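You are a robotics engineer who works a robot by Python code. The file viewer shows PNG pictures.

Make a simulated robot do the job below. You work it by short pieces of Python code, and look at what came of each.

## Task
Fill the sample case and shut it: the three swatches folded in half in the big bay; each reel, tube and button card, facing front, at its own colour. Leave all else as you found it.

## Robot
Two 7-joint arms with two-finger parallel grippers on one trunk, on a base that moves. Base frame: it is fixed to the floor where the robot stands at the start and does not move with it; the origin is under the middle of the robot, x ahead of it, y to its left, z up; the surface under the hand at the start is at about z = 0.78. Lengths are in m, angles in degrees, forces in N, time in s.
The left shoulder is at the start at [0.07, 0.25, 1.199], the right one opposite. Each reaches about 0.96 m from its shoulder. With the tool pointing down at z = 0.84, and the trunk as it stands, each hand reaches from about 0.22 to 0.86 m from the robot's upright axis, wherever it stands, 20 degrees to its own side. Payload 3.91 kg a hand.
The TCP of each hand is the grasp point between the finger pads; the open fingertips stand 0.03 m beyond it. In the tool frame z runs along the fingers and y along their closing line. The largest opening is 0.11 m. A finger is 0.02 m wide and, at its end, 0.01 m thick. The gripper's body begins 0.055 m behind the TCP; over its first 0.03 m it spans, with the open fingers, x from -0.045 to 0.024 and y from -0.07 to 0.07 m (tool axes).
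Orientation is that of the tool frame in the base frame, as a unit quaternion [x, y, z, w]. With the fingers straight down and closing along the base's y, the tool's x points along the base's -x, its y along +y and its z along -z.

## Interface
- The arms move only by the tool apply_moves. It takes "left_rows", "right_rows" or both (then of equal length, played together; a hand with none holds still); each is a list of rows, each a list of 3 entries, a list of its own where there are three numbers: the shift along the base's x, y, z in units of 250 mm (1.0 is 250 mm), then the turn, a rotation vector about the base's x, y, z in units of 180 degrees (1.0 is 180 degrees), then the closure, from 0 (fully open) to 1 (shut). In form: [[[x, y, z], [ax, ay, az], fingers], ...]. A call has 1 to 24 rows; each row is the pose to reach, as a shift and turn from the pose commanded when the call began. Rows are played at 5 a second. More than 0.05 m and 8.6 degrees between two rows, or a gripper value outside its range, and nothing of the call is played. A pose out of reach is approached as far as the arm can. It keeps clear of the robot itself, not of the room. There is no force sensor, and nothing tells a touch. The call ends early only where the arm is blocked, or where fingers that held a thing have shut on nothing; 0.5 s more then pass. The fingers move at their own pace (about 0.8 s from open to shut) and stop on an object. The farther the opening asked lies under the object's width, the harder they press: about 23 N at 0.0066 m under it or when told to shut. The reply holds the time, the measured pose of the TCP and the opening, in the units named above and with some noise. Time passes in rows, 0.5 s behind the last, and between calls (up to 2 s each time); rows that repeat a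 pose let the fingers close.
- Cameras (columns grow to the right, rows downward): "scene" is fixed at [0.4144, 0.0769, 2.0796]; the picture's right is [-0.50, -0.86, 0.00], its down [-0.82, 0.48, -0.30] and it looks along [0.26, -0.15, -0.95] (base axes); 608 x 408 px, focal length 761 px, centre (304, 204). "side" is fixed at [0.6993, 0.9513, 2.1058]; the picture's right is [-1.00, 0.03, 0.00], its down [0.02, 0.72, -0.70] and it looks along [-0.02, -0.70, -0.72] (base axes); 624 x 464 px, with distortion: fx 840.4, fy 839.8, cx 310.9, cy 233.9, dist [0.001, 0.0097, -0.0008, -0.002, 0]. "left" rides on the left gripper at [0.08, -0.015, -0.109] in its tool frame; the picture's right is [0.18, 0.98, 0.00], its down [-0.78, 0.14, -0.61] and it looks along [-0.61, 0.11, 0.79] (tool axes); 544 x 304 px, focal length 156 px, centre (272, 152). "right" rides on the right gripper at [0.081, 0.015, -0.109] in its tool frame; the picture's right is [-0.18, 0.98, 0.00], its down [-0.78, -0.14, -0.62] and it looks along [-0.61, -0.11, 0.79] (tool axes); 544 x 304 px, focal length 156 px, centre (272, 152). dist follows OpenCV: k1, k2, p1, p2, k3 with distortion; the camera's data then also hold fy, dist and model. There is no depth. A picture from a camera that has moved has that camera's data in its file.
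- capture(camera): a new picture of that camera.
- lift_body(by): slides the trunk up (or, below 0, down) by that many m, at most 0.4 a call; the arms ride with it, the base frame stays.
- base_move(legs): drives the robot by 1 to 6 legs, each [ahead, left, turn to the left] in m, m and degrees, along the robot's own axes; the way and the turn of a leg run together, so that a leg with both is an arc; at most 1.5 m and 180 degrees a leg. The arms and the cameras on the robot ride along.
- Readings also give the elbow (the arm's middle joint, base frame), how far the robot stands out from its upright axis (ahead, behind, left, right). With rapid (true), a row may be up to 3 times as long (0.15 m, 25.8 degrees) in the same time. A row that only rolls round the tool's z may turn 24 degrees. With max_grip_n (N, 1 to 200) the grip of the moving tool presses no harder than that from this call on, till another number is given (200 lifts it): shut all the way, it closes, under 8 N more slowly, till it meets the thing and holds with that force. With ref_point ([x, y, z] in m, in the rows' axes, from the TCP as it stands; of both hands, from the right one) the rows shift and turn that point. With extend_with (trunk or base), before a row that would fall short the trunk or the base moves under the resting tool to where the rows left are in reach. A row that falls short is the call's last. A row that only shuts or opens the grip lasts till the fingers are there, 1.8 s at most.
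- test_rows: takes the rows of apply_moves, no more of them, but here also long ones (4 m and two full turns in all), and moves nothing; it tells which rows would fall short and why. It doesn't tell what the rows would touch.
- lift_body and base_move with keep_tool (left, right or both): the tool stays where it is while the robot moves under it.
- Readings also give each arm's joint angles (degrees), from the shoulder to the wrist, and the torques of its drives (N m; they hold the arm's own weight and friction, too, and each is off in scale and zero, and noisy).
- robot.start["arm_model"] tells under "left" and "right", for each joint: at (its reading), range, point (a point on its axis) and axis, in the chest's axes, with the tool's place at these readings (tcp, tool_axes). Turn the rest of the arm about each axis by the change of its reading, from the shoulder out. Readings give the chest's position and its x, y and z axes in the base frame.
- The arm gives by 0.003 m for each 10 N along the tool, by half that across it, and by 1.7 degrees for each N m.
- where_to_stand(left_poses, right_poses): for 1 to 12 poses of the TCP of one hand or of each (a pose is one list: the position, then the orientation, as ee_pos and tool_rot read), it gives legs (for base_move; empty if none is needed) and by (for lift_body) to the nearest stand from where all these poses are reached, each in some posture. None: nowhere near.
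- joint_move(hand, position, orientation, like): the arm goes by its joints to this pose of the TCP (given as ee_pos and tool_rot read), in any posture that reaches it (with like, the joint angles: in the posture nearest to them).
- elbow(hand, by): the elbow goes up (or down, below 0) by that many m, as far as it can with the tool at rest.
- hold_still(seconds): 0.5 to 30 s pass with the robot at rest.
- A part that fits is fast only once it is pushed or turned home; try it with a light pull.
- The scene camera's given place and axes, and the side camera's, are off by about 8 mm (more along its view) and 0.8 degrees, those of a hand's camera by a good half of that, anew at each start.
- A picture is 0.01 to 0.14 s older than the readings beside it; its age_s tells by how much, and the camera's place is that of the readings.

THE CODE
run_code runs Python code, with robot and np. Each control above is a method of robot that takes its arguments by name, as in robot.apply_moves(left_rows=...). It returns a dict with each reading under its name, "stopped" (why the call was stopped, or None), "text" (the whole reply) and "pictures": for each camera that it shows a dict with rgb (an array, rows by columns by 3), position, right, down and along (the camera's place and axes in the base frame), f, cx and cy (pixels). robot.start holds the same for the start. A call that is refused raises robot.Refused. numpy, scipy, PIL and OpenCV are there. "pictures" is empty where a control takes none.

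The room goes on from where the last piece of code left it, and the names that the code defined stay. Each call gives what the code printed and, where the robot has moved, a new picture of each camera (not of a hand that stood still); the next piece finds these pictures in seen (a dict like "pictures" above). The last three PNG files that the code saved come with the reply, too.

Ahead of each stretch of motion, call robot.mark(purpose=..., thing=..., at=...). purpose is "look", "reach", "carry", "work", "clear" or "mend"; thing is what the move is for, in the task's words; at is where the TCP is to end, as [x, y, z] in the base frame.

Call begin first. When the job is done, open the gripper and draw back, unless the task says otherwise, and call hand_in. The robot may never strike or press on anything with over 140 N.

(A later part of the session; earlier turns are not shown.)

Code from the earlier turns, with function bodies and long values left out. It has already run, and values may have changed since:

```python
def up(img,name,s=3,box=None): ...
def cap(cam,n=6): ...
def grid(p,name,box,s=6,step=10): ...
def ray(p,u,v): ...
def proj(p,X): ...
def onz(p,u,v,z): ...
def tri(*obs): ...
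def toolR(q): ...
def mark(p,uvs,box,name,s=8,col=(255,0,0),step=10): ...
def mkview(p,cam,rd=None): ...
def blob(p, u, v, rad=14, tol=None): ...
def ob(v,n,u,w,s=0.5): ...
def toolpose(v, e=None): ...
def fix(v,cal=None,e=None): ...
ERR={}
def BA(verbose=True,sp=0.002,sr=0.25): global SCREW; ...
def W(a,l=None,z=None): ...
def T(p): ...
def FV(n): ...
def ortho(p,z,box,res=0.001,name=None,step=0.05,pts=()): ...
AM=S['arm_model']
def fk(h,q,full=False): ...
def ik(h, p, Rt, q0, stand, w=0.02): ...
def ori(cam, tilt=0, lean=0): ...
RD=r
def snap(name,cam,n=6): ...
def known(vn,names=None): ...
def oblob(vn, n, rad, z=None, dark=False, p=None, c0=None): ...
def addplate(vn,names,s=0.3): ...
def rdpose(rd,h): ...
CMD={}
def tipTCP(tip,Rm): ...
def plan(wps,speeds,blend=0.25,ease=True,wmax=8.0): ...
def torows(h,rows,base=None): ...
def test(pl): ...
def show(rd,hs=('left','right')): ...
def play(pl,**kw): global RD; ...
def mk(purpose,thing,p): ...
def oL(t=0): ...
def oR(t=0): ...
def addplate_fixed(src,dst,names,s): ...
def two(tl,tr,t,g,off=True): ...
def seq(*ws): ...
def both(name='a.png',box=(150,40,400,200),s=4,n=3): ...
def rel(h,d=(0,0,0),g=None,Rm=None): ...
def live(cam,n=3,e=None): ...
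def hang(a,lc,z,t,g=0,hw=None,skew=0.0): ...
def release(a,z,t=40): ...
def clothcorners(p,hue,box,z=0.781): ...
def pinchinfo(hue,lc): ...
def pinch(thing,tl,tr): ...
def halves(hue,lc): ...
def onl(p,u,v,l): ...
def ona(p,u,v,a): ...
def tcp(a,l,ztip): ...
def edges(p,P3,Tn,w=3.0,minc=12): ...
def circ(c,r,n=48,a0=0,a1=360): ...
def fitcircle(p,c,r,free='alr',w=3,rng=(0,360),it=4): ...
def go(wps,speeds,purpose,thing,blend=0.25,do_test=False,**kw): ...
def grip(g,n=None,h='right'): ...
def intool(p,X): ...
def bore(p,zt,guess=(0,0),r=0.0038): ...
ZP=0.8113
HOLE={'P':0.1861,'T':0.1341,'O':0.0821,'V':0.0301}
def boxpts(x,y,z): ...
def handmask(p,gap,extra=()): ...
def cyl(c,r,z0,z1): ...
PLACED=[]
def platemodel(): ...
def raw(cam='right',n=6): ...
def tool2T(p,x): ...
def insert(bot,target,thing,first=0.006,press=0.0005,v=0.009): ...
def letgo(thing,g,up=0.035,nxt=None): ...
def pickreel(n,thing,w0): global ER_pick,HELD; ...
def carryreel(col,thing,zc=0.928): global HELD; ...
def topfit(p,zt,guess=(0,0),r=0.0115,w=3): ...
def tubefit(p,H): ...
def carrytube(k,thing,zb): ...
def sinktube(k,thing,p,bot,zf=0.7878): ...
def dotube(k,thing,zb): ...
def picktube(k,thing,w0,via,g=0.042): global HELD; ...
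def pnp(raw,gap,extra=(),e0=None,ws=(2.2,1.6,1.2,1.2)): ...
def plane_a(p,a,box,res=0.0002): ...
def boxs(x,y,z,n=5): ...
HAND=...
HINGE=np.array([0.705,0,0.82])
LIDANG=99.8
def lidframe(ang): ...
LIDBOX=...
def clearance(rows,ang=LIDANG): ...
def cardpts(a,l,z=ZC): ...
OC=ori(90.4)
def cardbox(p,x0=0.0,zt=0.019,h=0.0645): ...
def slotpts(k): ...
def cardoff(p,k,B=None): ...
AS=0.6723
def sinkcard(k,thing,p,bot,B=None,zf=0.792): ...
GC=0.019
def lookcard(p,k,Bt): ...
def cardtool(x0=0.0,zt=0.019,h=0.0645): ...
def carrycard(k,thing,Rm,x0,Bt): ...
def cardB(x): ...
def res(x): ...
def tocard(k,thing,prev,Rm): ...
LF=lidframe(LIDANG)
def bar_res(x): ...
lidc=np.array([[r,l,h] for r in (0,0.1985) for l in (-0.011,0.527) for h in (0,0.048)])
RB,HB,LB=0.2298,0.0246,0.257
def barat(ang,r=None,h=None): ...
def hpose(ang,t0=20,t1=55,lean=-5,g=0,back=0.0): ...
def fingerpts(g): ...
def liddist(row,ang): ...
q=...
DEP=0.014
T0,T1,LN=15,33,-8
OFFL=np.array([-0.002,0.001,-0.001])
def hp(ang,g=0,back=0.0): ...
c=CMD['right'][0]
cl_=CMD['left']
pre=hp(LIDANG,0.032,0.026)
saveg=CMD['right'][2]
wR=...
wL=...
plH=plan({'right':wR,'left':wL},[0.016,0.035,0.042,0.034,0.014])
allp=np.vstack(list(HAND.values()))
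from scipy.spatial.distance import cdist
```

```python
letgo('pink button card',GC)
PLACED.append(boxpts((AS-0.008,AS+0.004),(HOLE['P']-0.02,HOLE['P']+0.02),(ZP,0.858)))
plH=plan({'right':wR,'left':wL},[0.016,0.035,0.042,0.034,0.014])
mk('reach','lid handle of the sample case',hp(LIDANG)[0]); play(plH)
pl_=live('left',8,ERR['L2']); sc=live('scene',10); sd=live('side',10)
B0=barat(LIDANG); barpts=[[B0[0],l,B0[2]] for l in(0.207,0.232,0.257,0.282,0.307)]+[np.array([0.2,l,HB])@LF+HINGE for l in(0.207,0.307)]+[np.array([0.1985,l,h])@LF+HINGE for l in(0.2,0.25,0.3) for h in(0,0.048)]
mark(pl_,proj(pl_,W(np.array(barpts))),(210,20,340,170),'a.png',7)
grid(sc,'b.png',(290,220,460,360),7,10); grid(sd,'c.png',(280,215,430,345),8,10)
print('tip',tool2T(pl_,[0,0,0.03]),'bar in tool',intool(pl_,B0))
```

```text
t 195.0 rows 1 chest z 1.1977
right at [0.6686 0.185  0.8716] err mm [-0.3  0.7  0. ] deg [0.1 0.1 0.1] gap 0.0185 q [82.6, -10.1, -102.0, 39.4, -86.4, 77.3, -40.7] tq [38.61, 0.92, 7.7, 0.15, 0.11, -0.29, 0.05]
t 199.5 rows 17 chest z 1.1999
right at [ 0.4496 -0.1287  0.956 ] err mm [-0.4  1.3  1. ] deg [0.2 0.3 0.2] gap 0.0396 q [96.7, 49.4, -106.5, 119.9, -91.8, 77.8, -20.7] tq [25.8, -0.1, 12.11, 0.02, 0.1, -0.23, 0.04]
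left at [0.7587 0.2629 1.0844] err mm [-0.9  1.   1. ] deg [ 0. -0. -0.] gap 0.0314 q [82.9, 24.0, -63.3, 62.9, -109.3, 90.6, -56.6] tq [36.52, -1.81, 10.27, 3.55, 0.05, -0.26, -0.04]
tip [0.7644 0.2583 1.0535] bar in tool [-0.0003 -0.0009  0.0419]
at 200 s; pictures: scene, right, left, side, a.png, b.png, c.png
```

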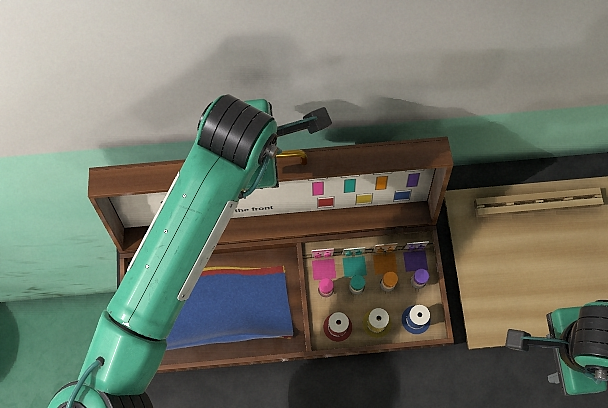

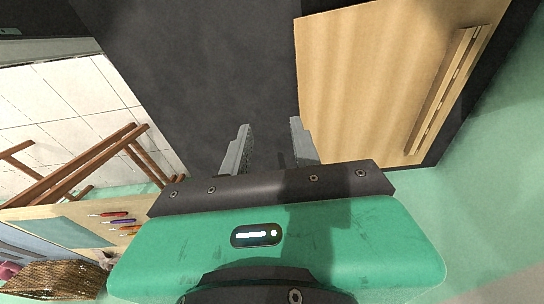

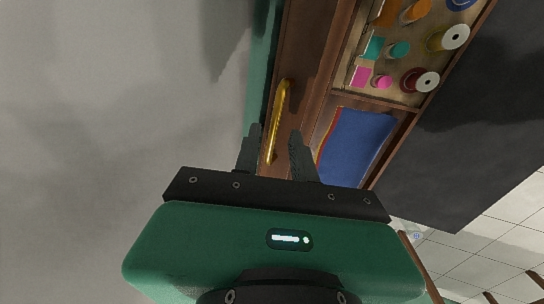

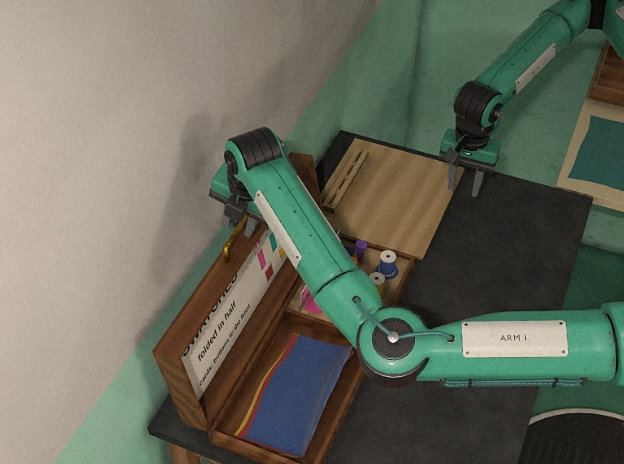

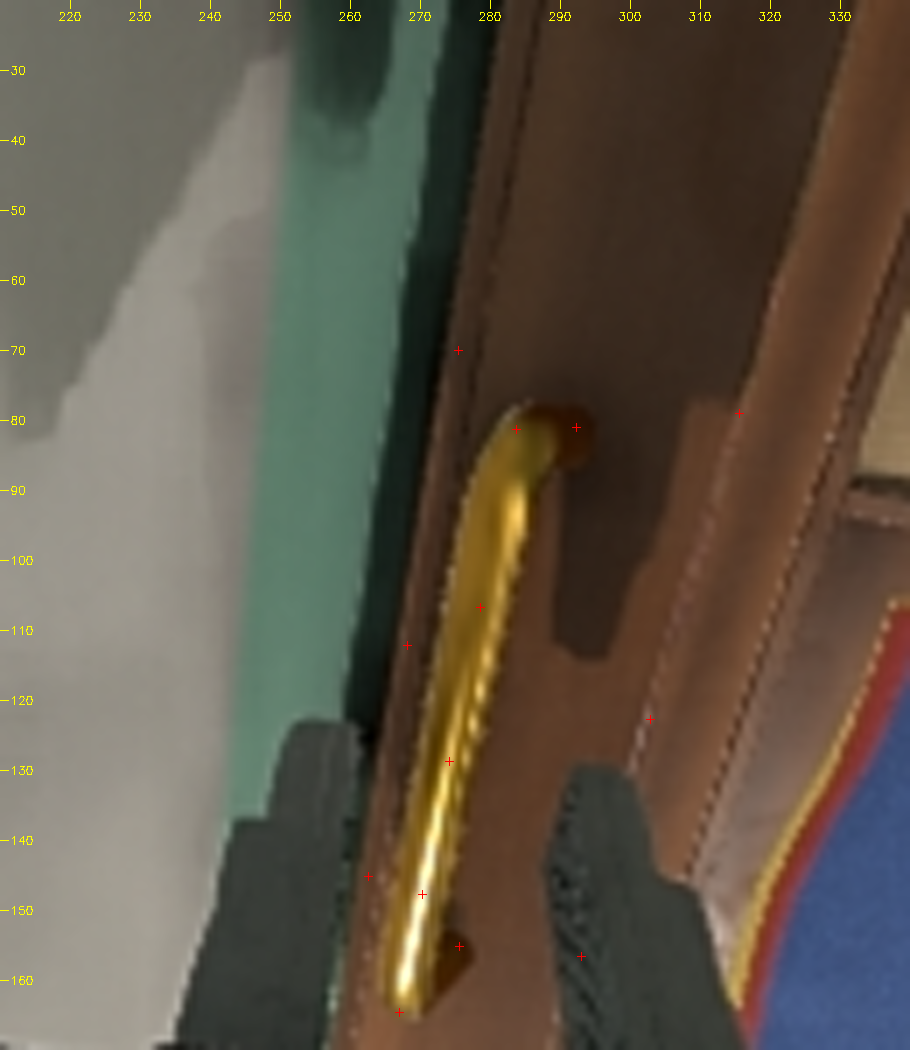

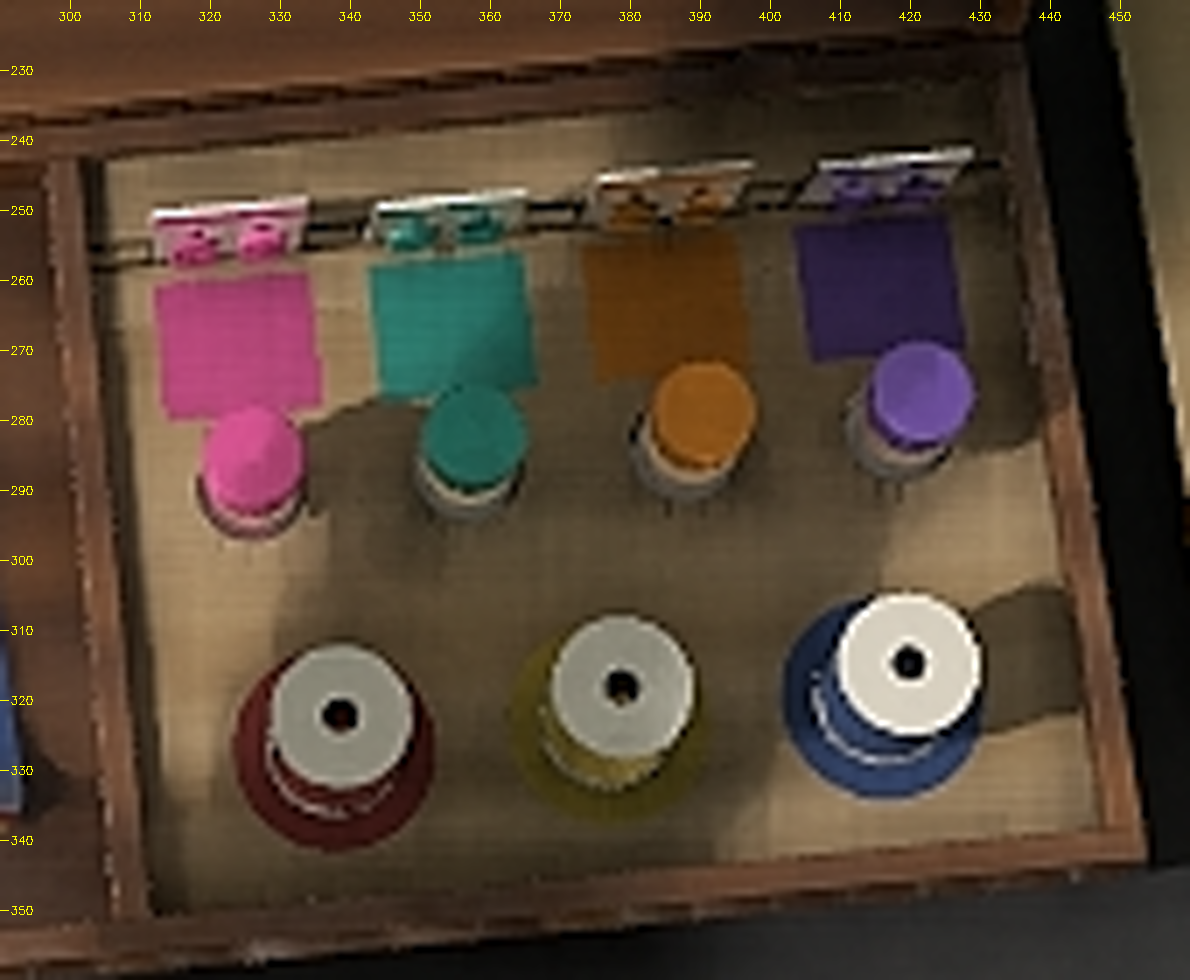

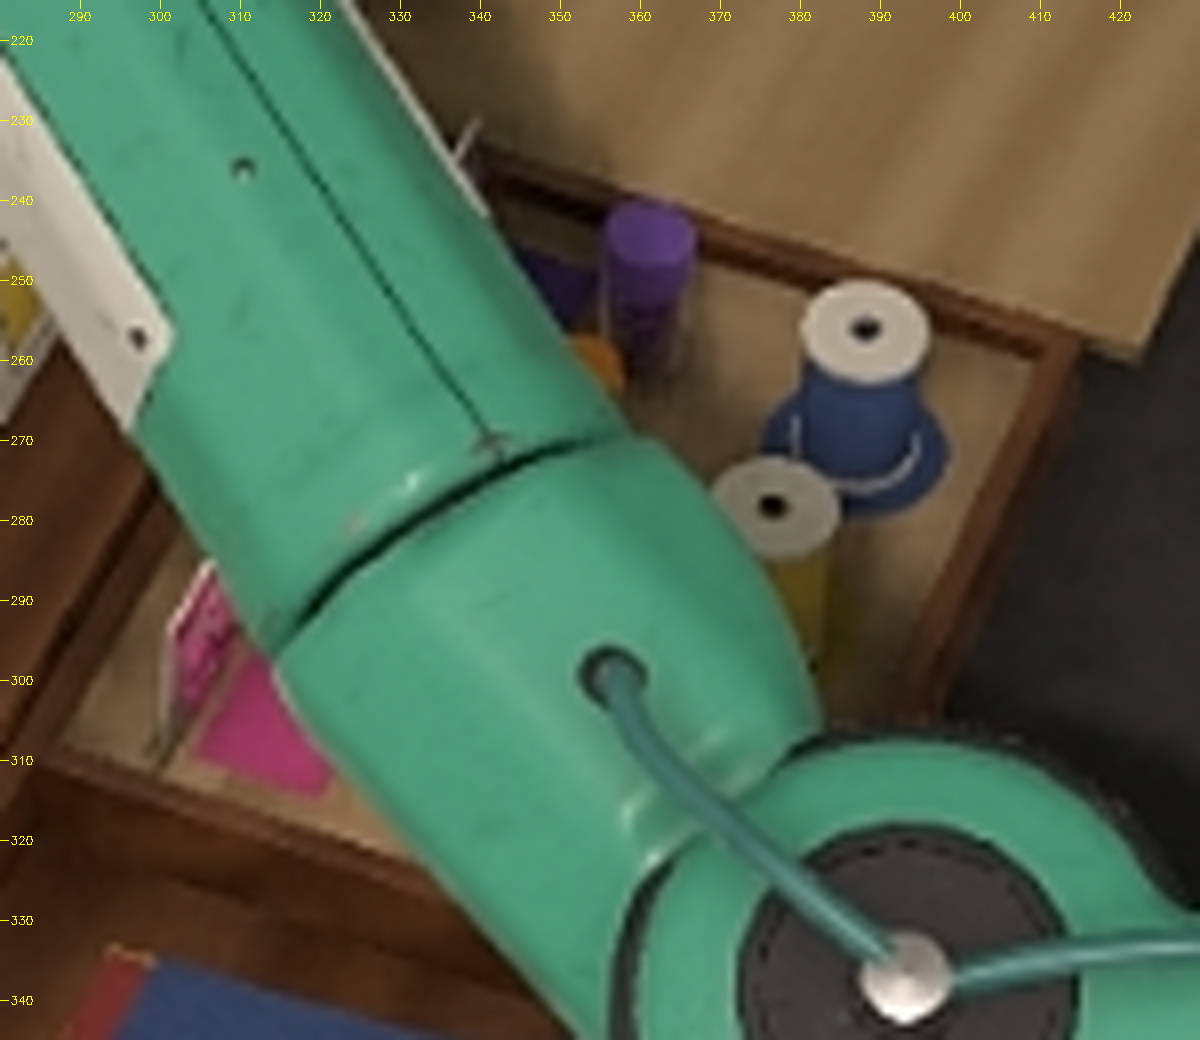

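```python
OFFL=np.array([-0.0015,0.001,0.0])
g0=hp(LIDANG,0.026)
plG=plan({'left':[g0]},[0.012]); mk('reach','lid handle of the sample case',g0[0]); play(plG)
grip(0.0,18,'left'); gap=RD['left_finger_gap']; tq0=np.array(RD['left_joint torques'])
assert 0.005<gap<0.014
sc0=live('scene',8)
rows=[hp(a) for a in (98.8,96.3,93.0,90.8,90.0)]
mk('work','lid of the sample case',hp(0)[0]); play({'left':rows})
pl_=live('left',6,ERR['L2']); sc=live('scene',8); sd=live('side',8)
print('bar in tool',intool(pl_,barat(90)))
casec=np.array([[a,l,0.82] for a in(0.505,0.705) for l in(-0.011,0.527)])
Lw=W(np.vstack([lidc@lidframe(90)+HINGE,casec]))
mark(sc,proj(sc,Lw),(70,120,480,400),'a.png',3,step=20)
mark(pl_,proj(pl_,W(np.array([barat(90)+[0,d,0] for d in(-0.05,-0.025,0,0.025,0.05)]))),(210,20,340,170),'b.png',6);
```

```text
t 200.9 rows 4 chest z 1.1999
left at [0.7647 0.2585 1.0582] err mm [-1.1  0.3  0.6] deg [0.2 0.  0. ] gap 0.0251 q [81.3, 23.2, -64.2, 61.3, -110.1, 88.3, -57.3] tq [37.44, -2.01, 10.4, 4.1, -0.08, -0.33, -0.1]
t 201.9 rows 1 chest z 1.1999
left at [0.7651 0.2591 1.0586] err mm [-0.7  0.9  1. ] deg [ 0.2  0.  -0.1] gap 0.0099 q [81.4, 23.2, -64.2, 61.3, -110.0, 88.4, -57.4] tq [35.75, -3.42, 9.18, 4.28, 0.39, -0.03, -0.05]
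t 203.2 rows 5 chest z 1.1999
left at [0.7257 0.2591 1.0664] err mm [-0.9  0.8  1.4] deg [ 0.3  0.  -0.1] gap 0.0099 q [79.6, 28.6, -63.8, 74.2, -110.3, 89.5, -50.9] tq [31.94, -2.07, 10.66, 3.3, 0.46, 0.11, -0.04]
bar in tool [-0.0004 -0.0016  0.0155]
at 203 s; pictures: scene, left, side, a.png, b.png
```

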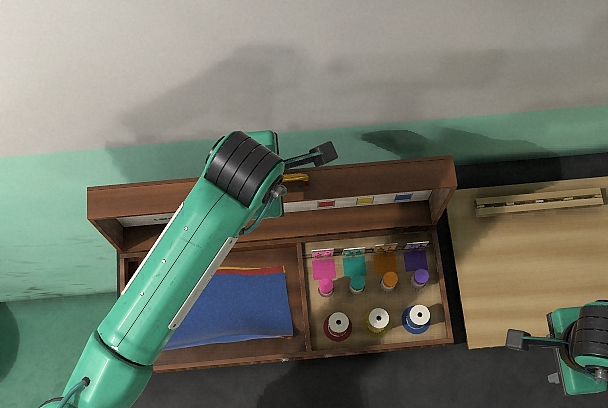

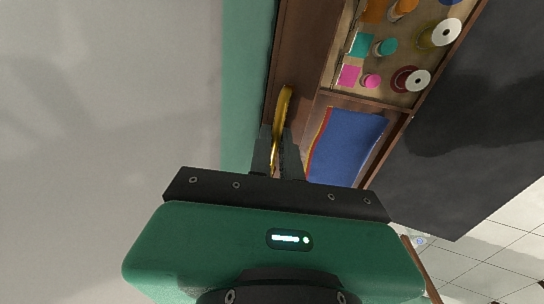

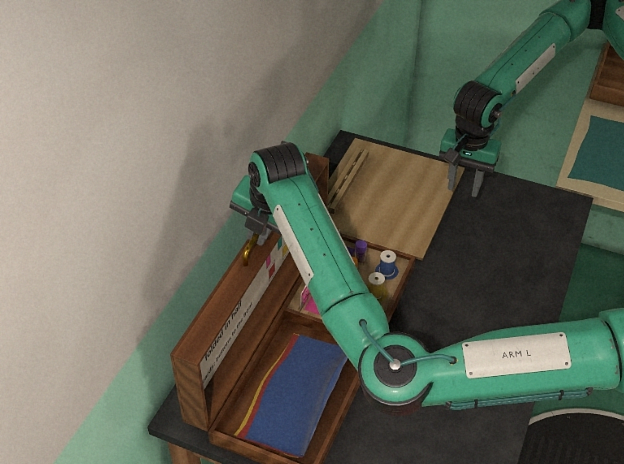

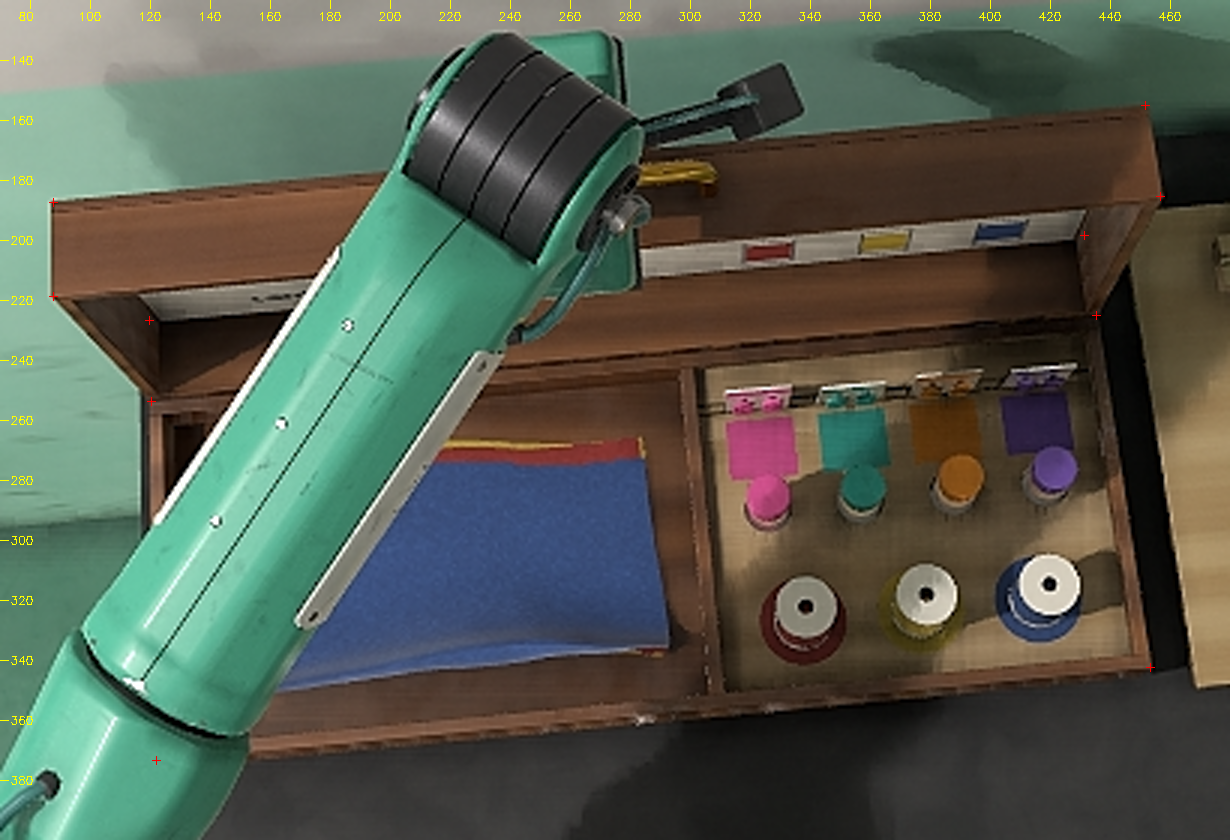

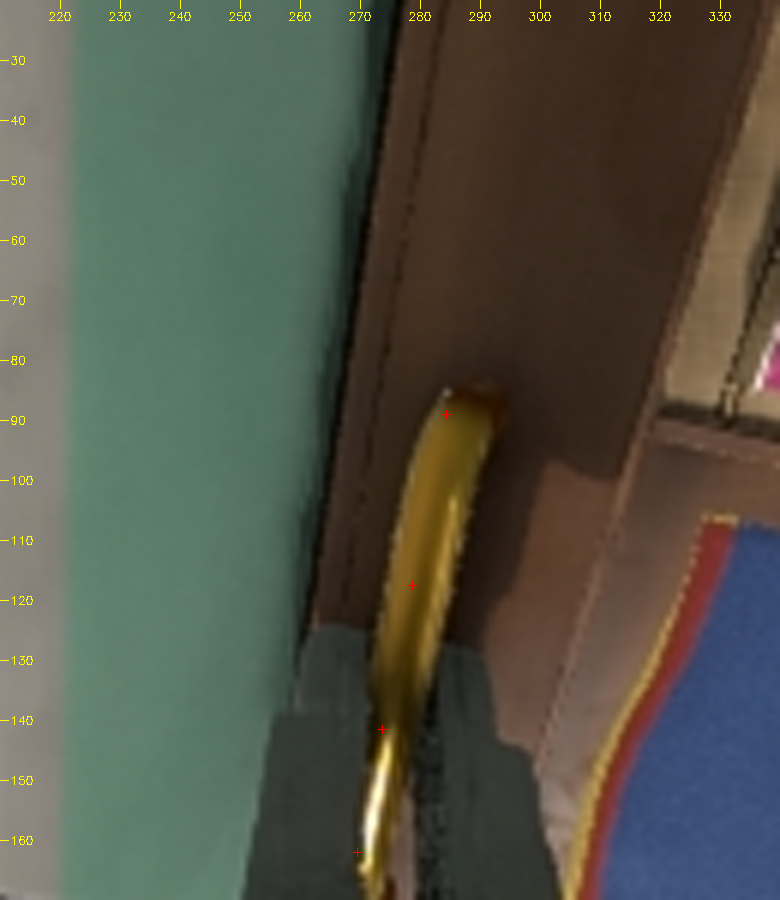

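```python
st=np.array([1.5,3.5,5.5]+[7.0]*9+[5.8,4.3,3.0,1.9,1.0,0.5]); angs=90-np.cumsum(st)*90/st.sum(); print(np.round(angs,1))
rows=[hp(a) for a in angs]; test({'left':rows})
mk('work','lid of the sample case',hp(0)[0]); play({'left':rows})
pl_=live('left',8,ERR['L2']); sc=live('scene',8); sd=live('side',8)
print('bar in tool',intool(pl_,barat(0)))
Lw=W(np.vstack([lidc@lidframe(0)+HINGE]))
mark(sc,proj(sc,Lw),(70,170,480,408),'a.png',3,step=20)
mark(pl_,proj(pl_,W(np.array([barat(0)+[0,d,0] for d in(-0.05,-0.025,0,0.025,0.05)]+[[0.505,l,z] for l in(0.1,0.15,0.2,0.3) for z in(0.78,0.82,0.868)]))),(180,0,380,180),'b.png',6)
mark(sd,proj(sd,Lw),(170,200,430,464),'c.png',4,step=20);
```

```text
[88.5 85.  79.5 72.5 65.5 58.5 51.5 44.5 37.5 30.5 23.5 16.5 10.7  6.4  3.4  1.5  0.5  0. ]
18 rows; every row is in reach
t 207.1 rows 18 chest z 1.1991
left at [0.4695 0.2594 0.8644] err mm [1.4 1.1 6.5] deg [-0.2 -1.   0.3] gap 0.0099 q [46.7, 51.7, -72.7, 127.6, -151.5, 73.1, -16.4] tq [6.29, 2.97, -0.02, 5.78, 2.75, 0.54, -0.21]
bar in tool [-0.0008  0.0033  0.0187]
at 207 s; pictures: scene, left, side, a.png, b.png, c.png
```

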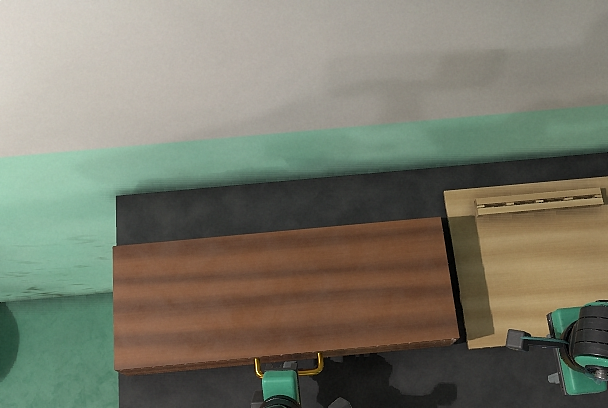

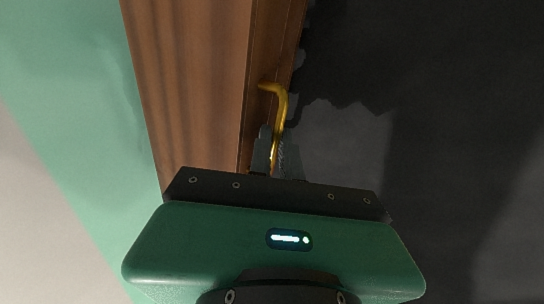

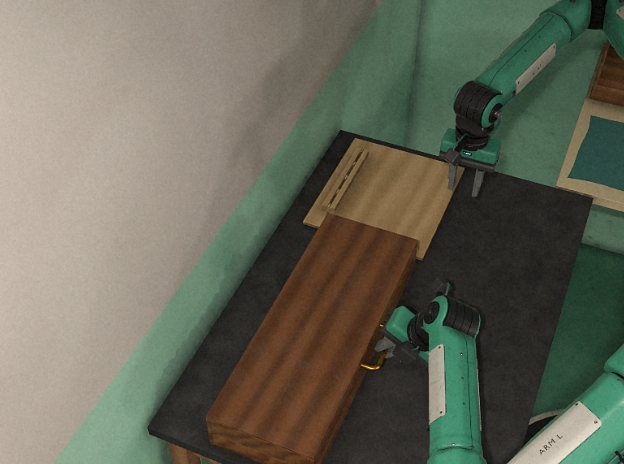

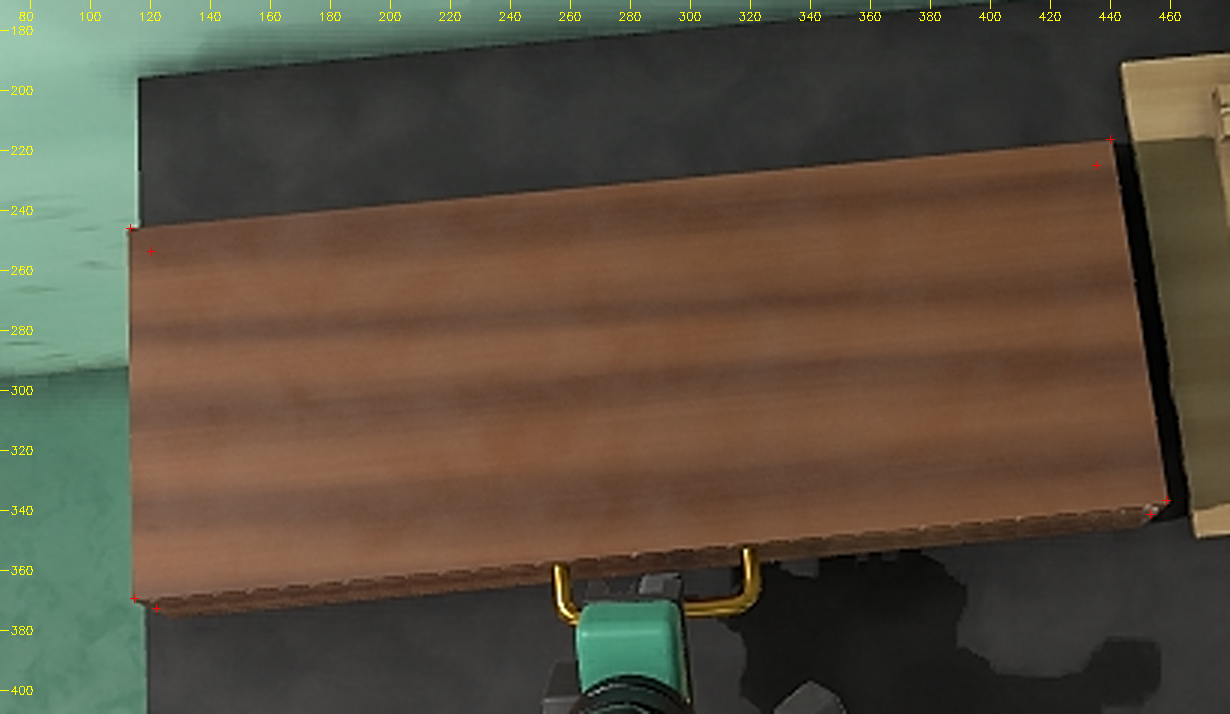

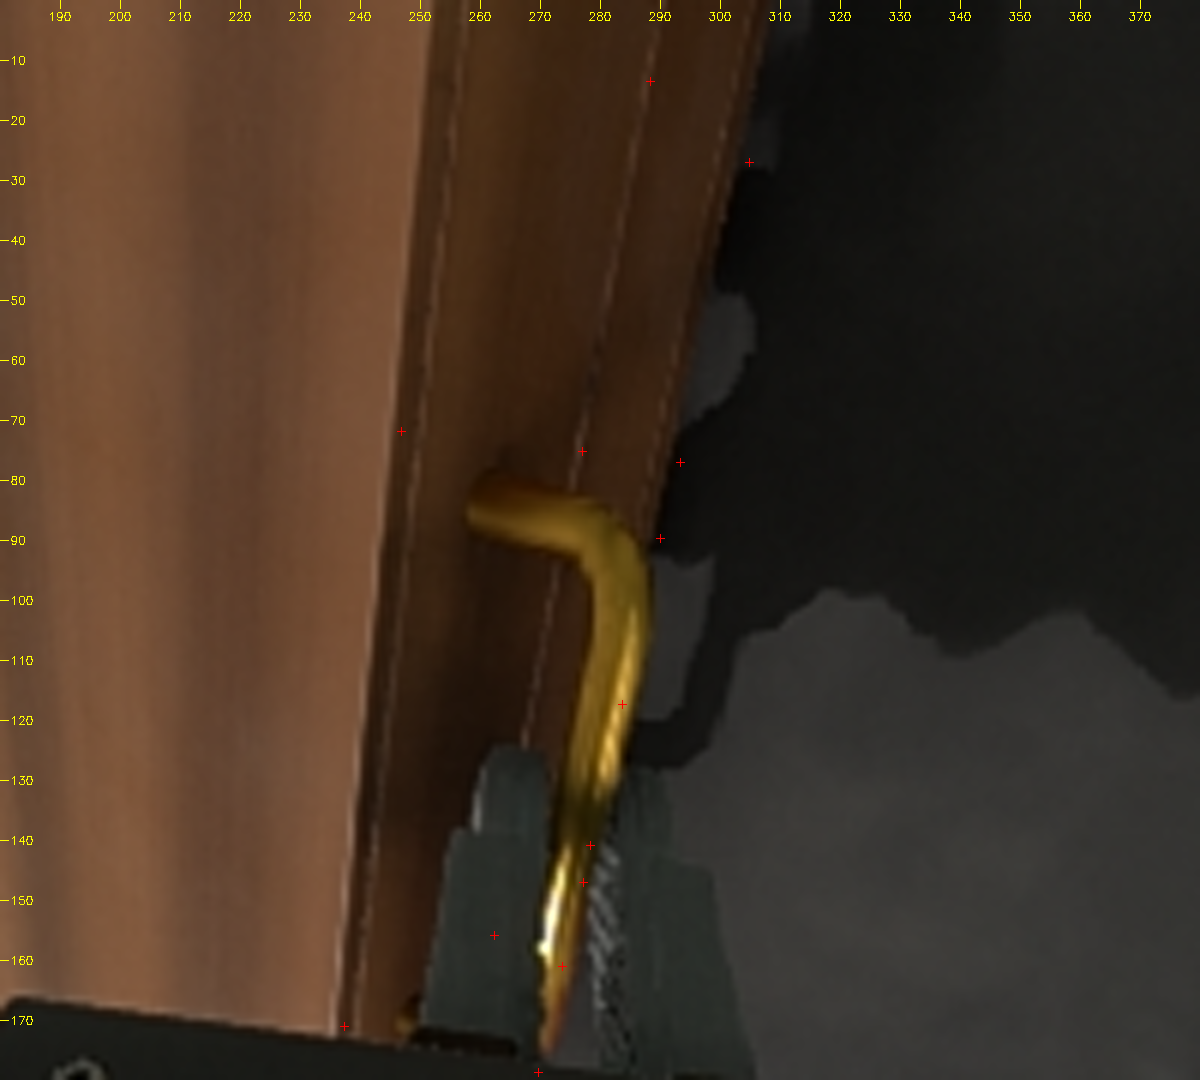

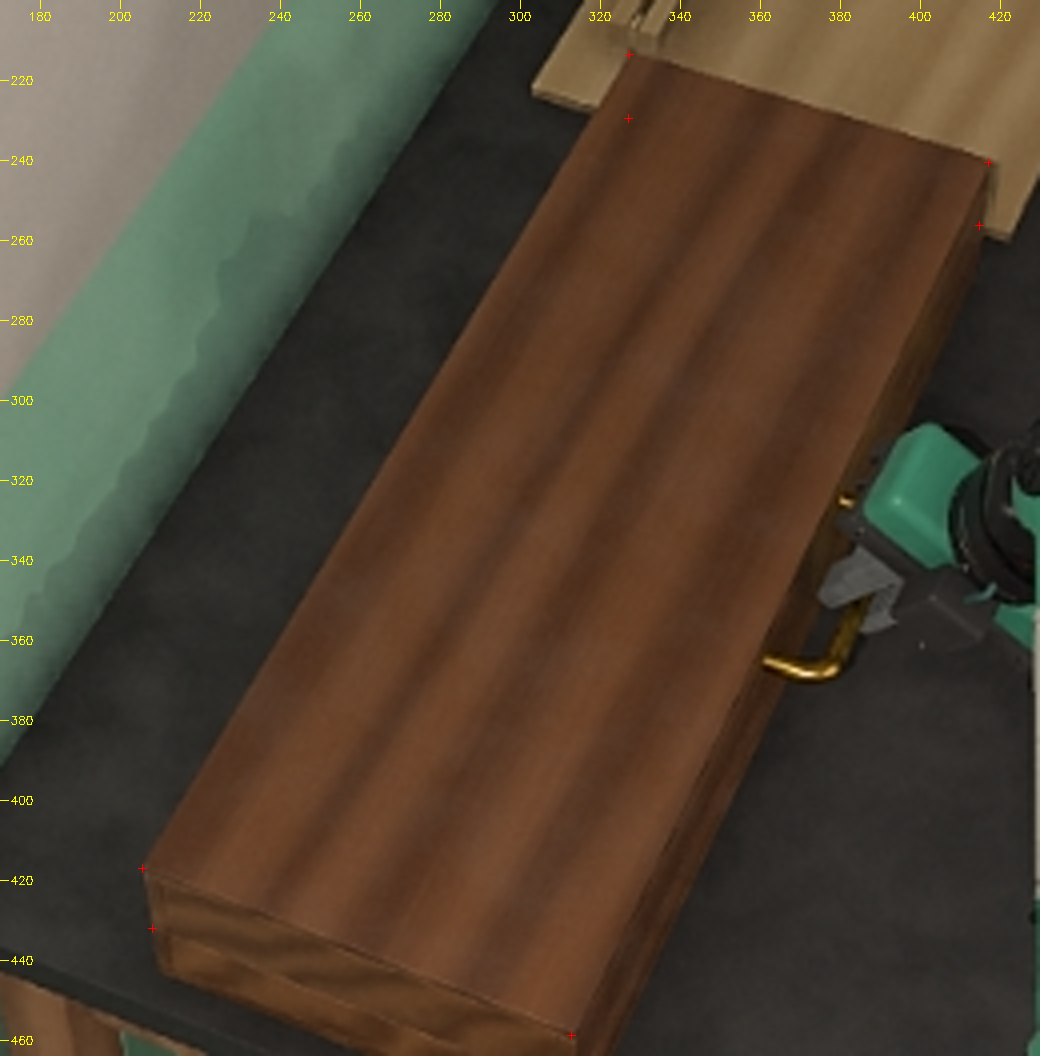

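```python
pl_=live('left',16,ERR['L2']); sd=live('side',16)
def boost(p,g=0.6,k=1.5):
    q=dict(p); q['rgb']=np.clip(255*(p['rgb']/255.*k)**g,0,255).astype(np.uint8); return q
grid(boost(pl_),'a.png',(235,0,325,130),9,10); grid(boost(sd),'b.png',(200,405,345,464),9,10); grid(boost(sd),'c.png',(310,340,400,464),8,10)
for u,v in[(288.2,4),(283,35),(276.5,75),(270,110)]: print(ona(pl_,u,v,0.505))
```

```text
[0.505  0.1445 0.8232]
[0.505  0.1661 0.8226]
[0.505  0.1999 0.8212]
[0.505  0.2366 0.8215]
at 207 s; pictures: a.png, b.png, c.png
```

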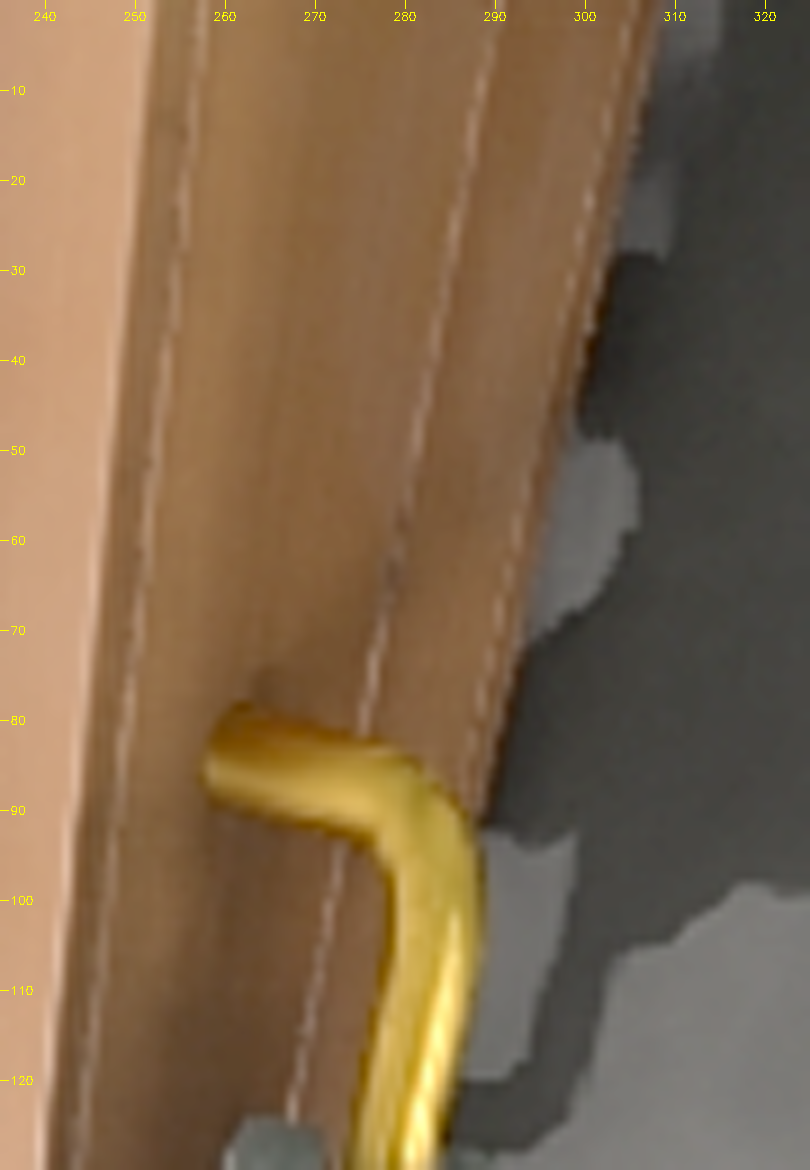

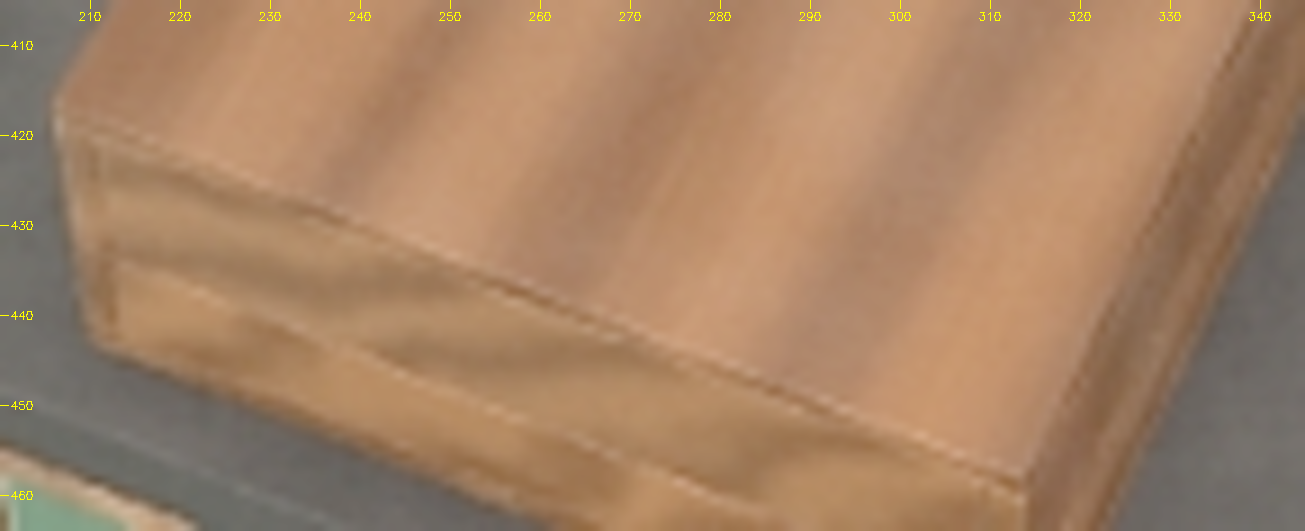

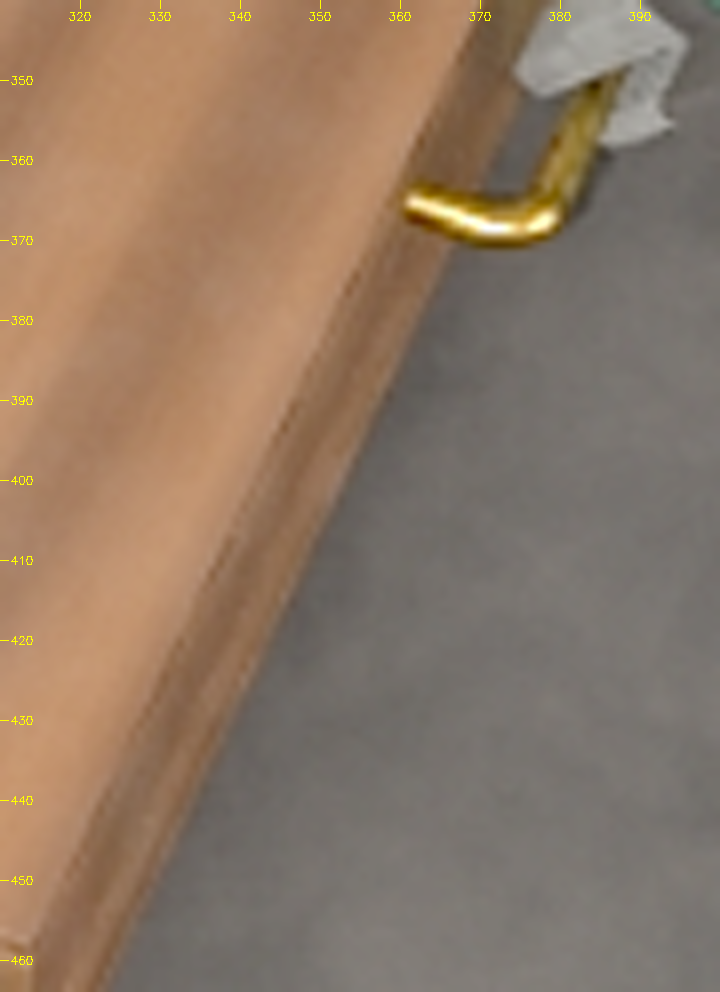

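```python
c,Rm,_=CMD['left']; c1=c+[0.0015,0,0.005]
mk('clear','lid handle of the sample case',[0.385,0.33,0.96])
play({'left':[(c1,Rm,0.024)]})
assert RD['left_finger_gap']>0.02
pl=plan({'left':[(c1-0.035*Rm[:,2],Rm,0.024),(np.array([0.41,0.31,0.95]),ori(-90,27,LN),0.05),(np.array([0.39,0.37,0.975]),ori(-90,20,LN),0.06)]},[0.016,0.03,0.03])
test(pl); mk('clear','lid handle of the sample case',pl['left'][-1][0]); play(pl)
pl_=live('left',12,ERR['L2']); sc=live('scene',8); sd=live('side',12)
mark(sc,proj(sc,Lw),(70,170,480,408),'a.png',3,step=20)
grid(boost(pl_),'b.png',(120,0,340,180),6,20); grid(boost(sd),'c.png',(200,300,400,464),6,10)
```

```text
t 208.3 rows 1 chest z 1.1987
left at [0.4683 0.2596 0.8639] err mm [-1.3  1.3  1. ] deg [-0.1  0.1  0.3] gap 0.0238 q [47.0, 51.6, -72.6, 127.4, -150.1, 73.6, -16.7] tq [19.56, 2.18, 10.33, 5.24, -0.52, -0.31, 0.01]
10 rows; every row is in reach
t 210.7 rows 10 chest z 1.1987
left at [0.3888 0.3716 0.9758] err mm [-1.2  1.6  0.8] deg [ 0.  -0.2  0.2] gap 0.0597 q [54.3, 76.1, -60.9, 140.3, -113.9, 76.0, -27.8] tq [13.44, 3.42, 9.98, 2.21, -0.16, -0.31, 0.0]
at 211 s; pictures: scene, left, side, a.png, b.png, c.png
```

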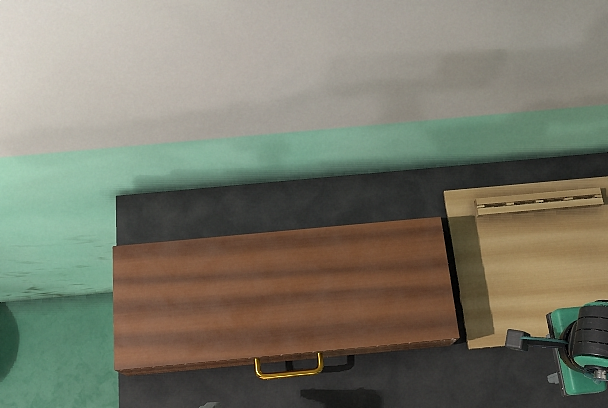

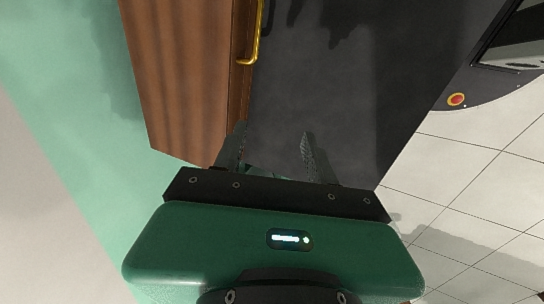

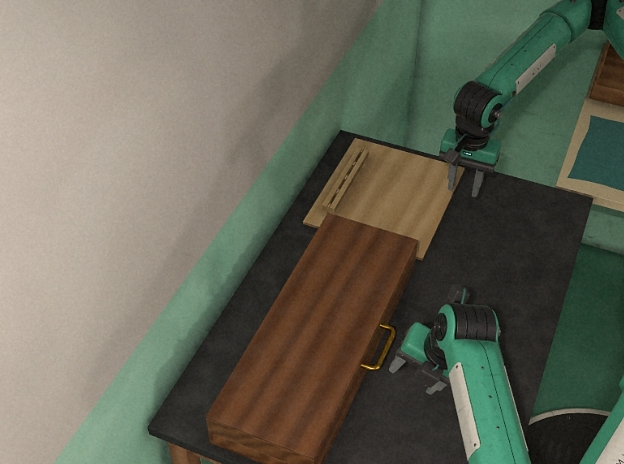

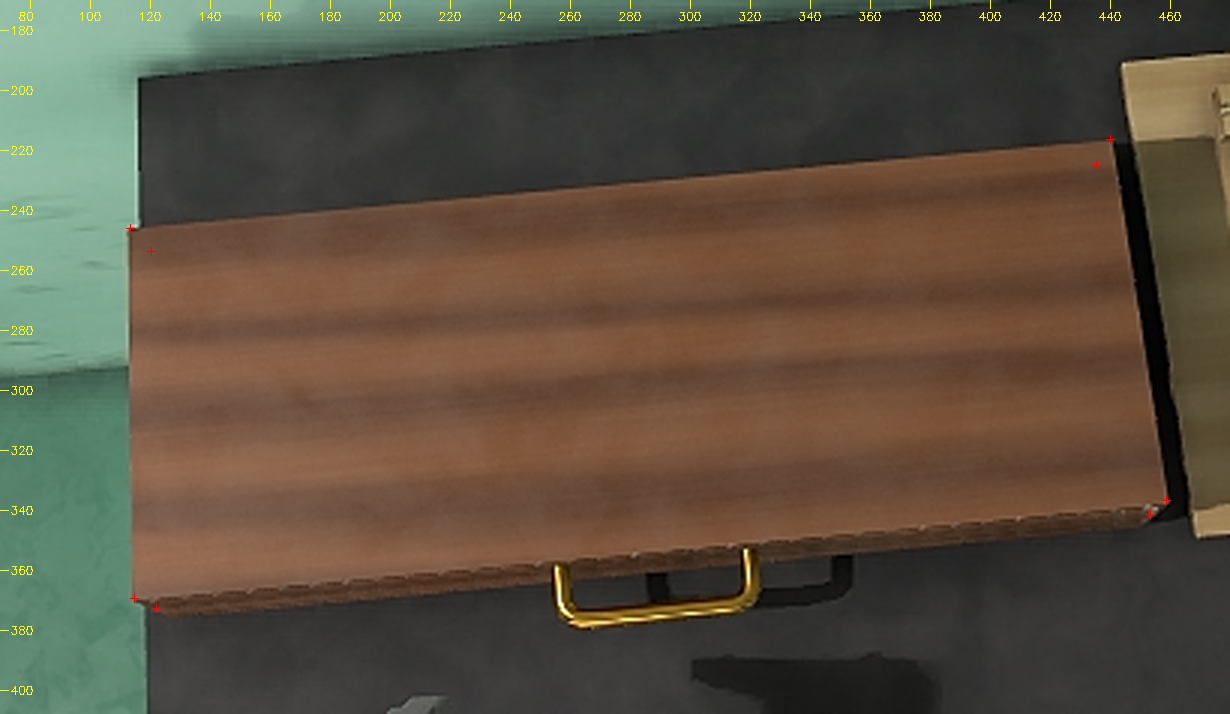

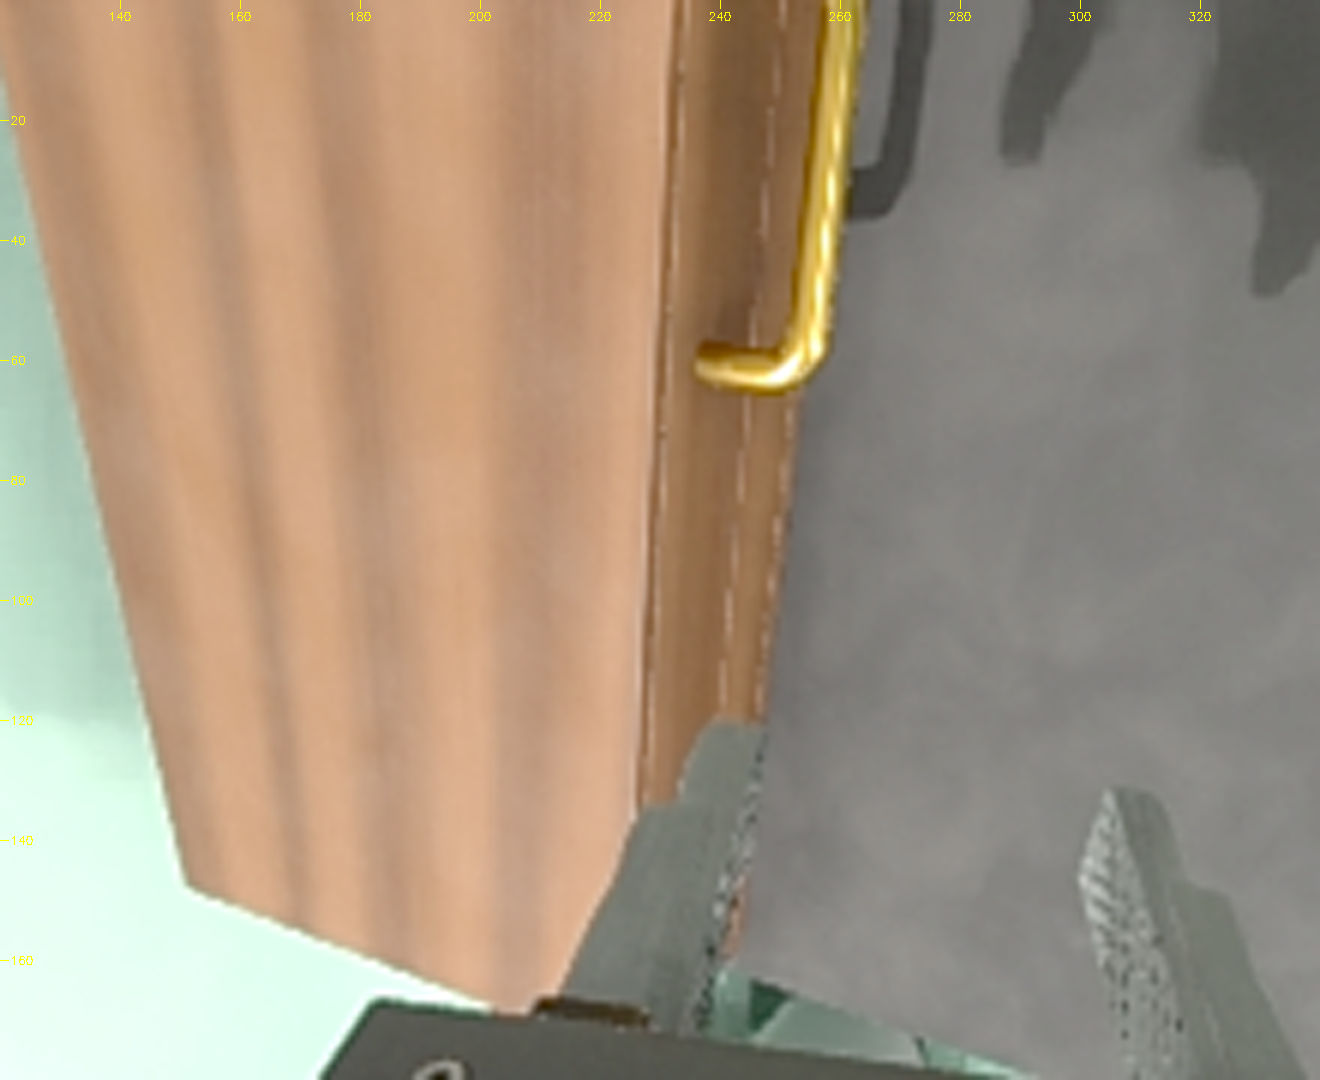

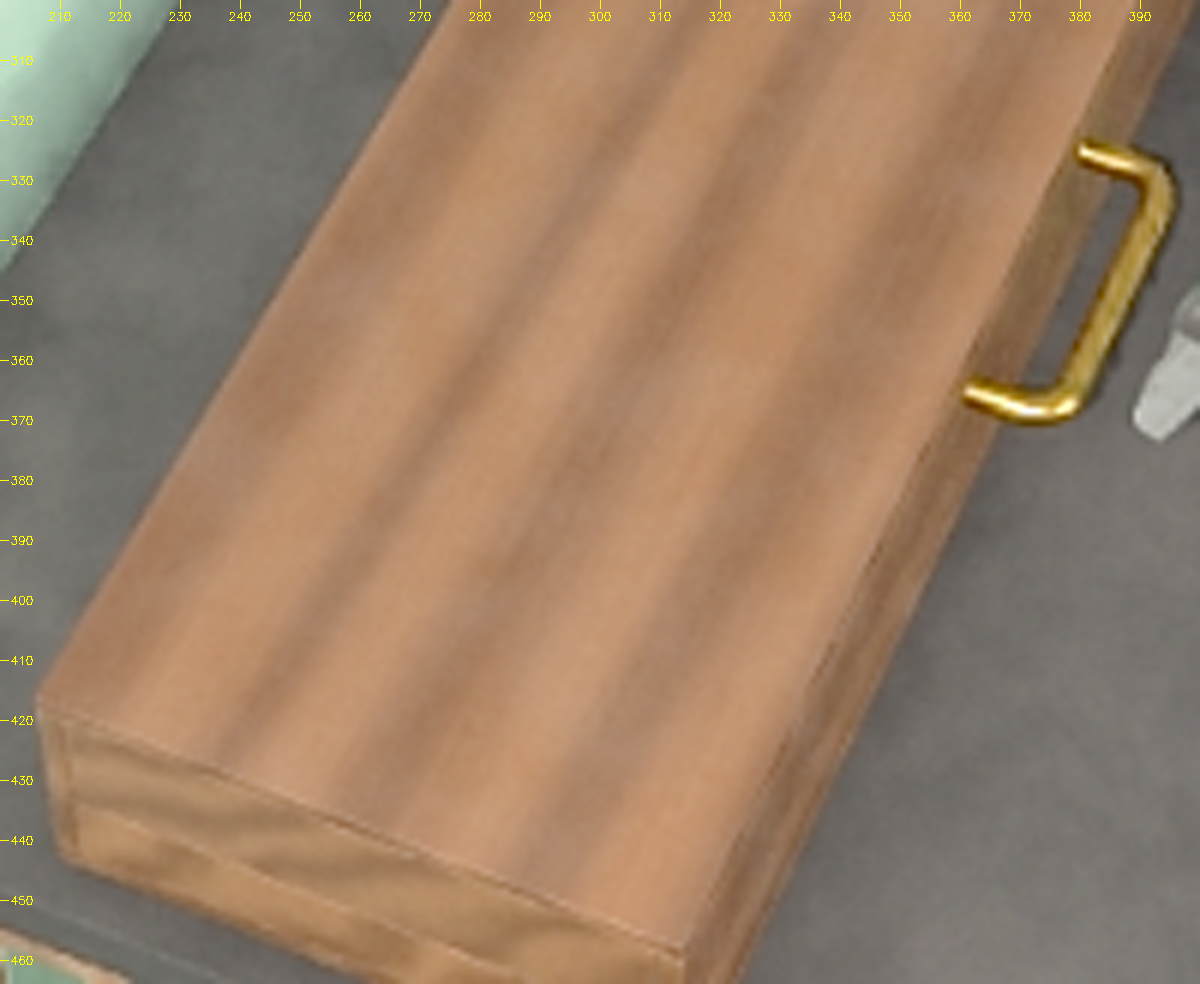

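Request:
hand_in()

```text
Handed in.
```

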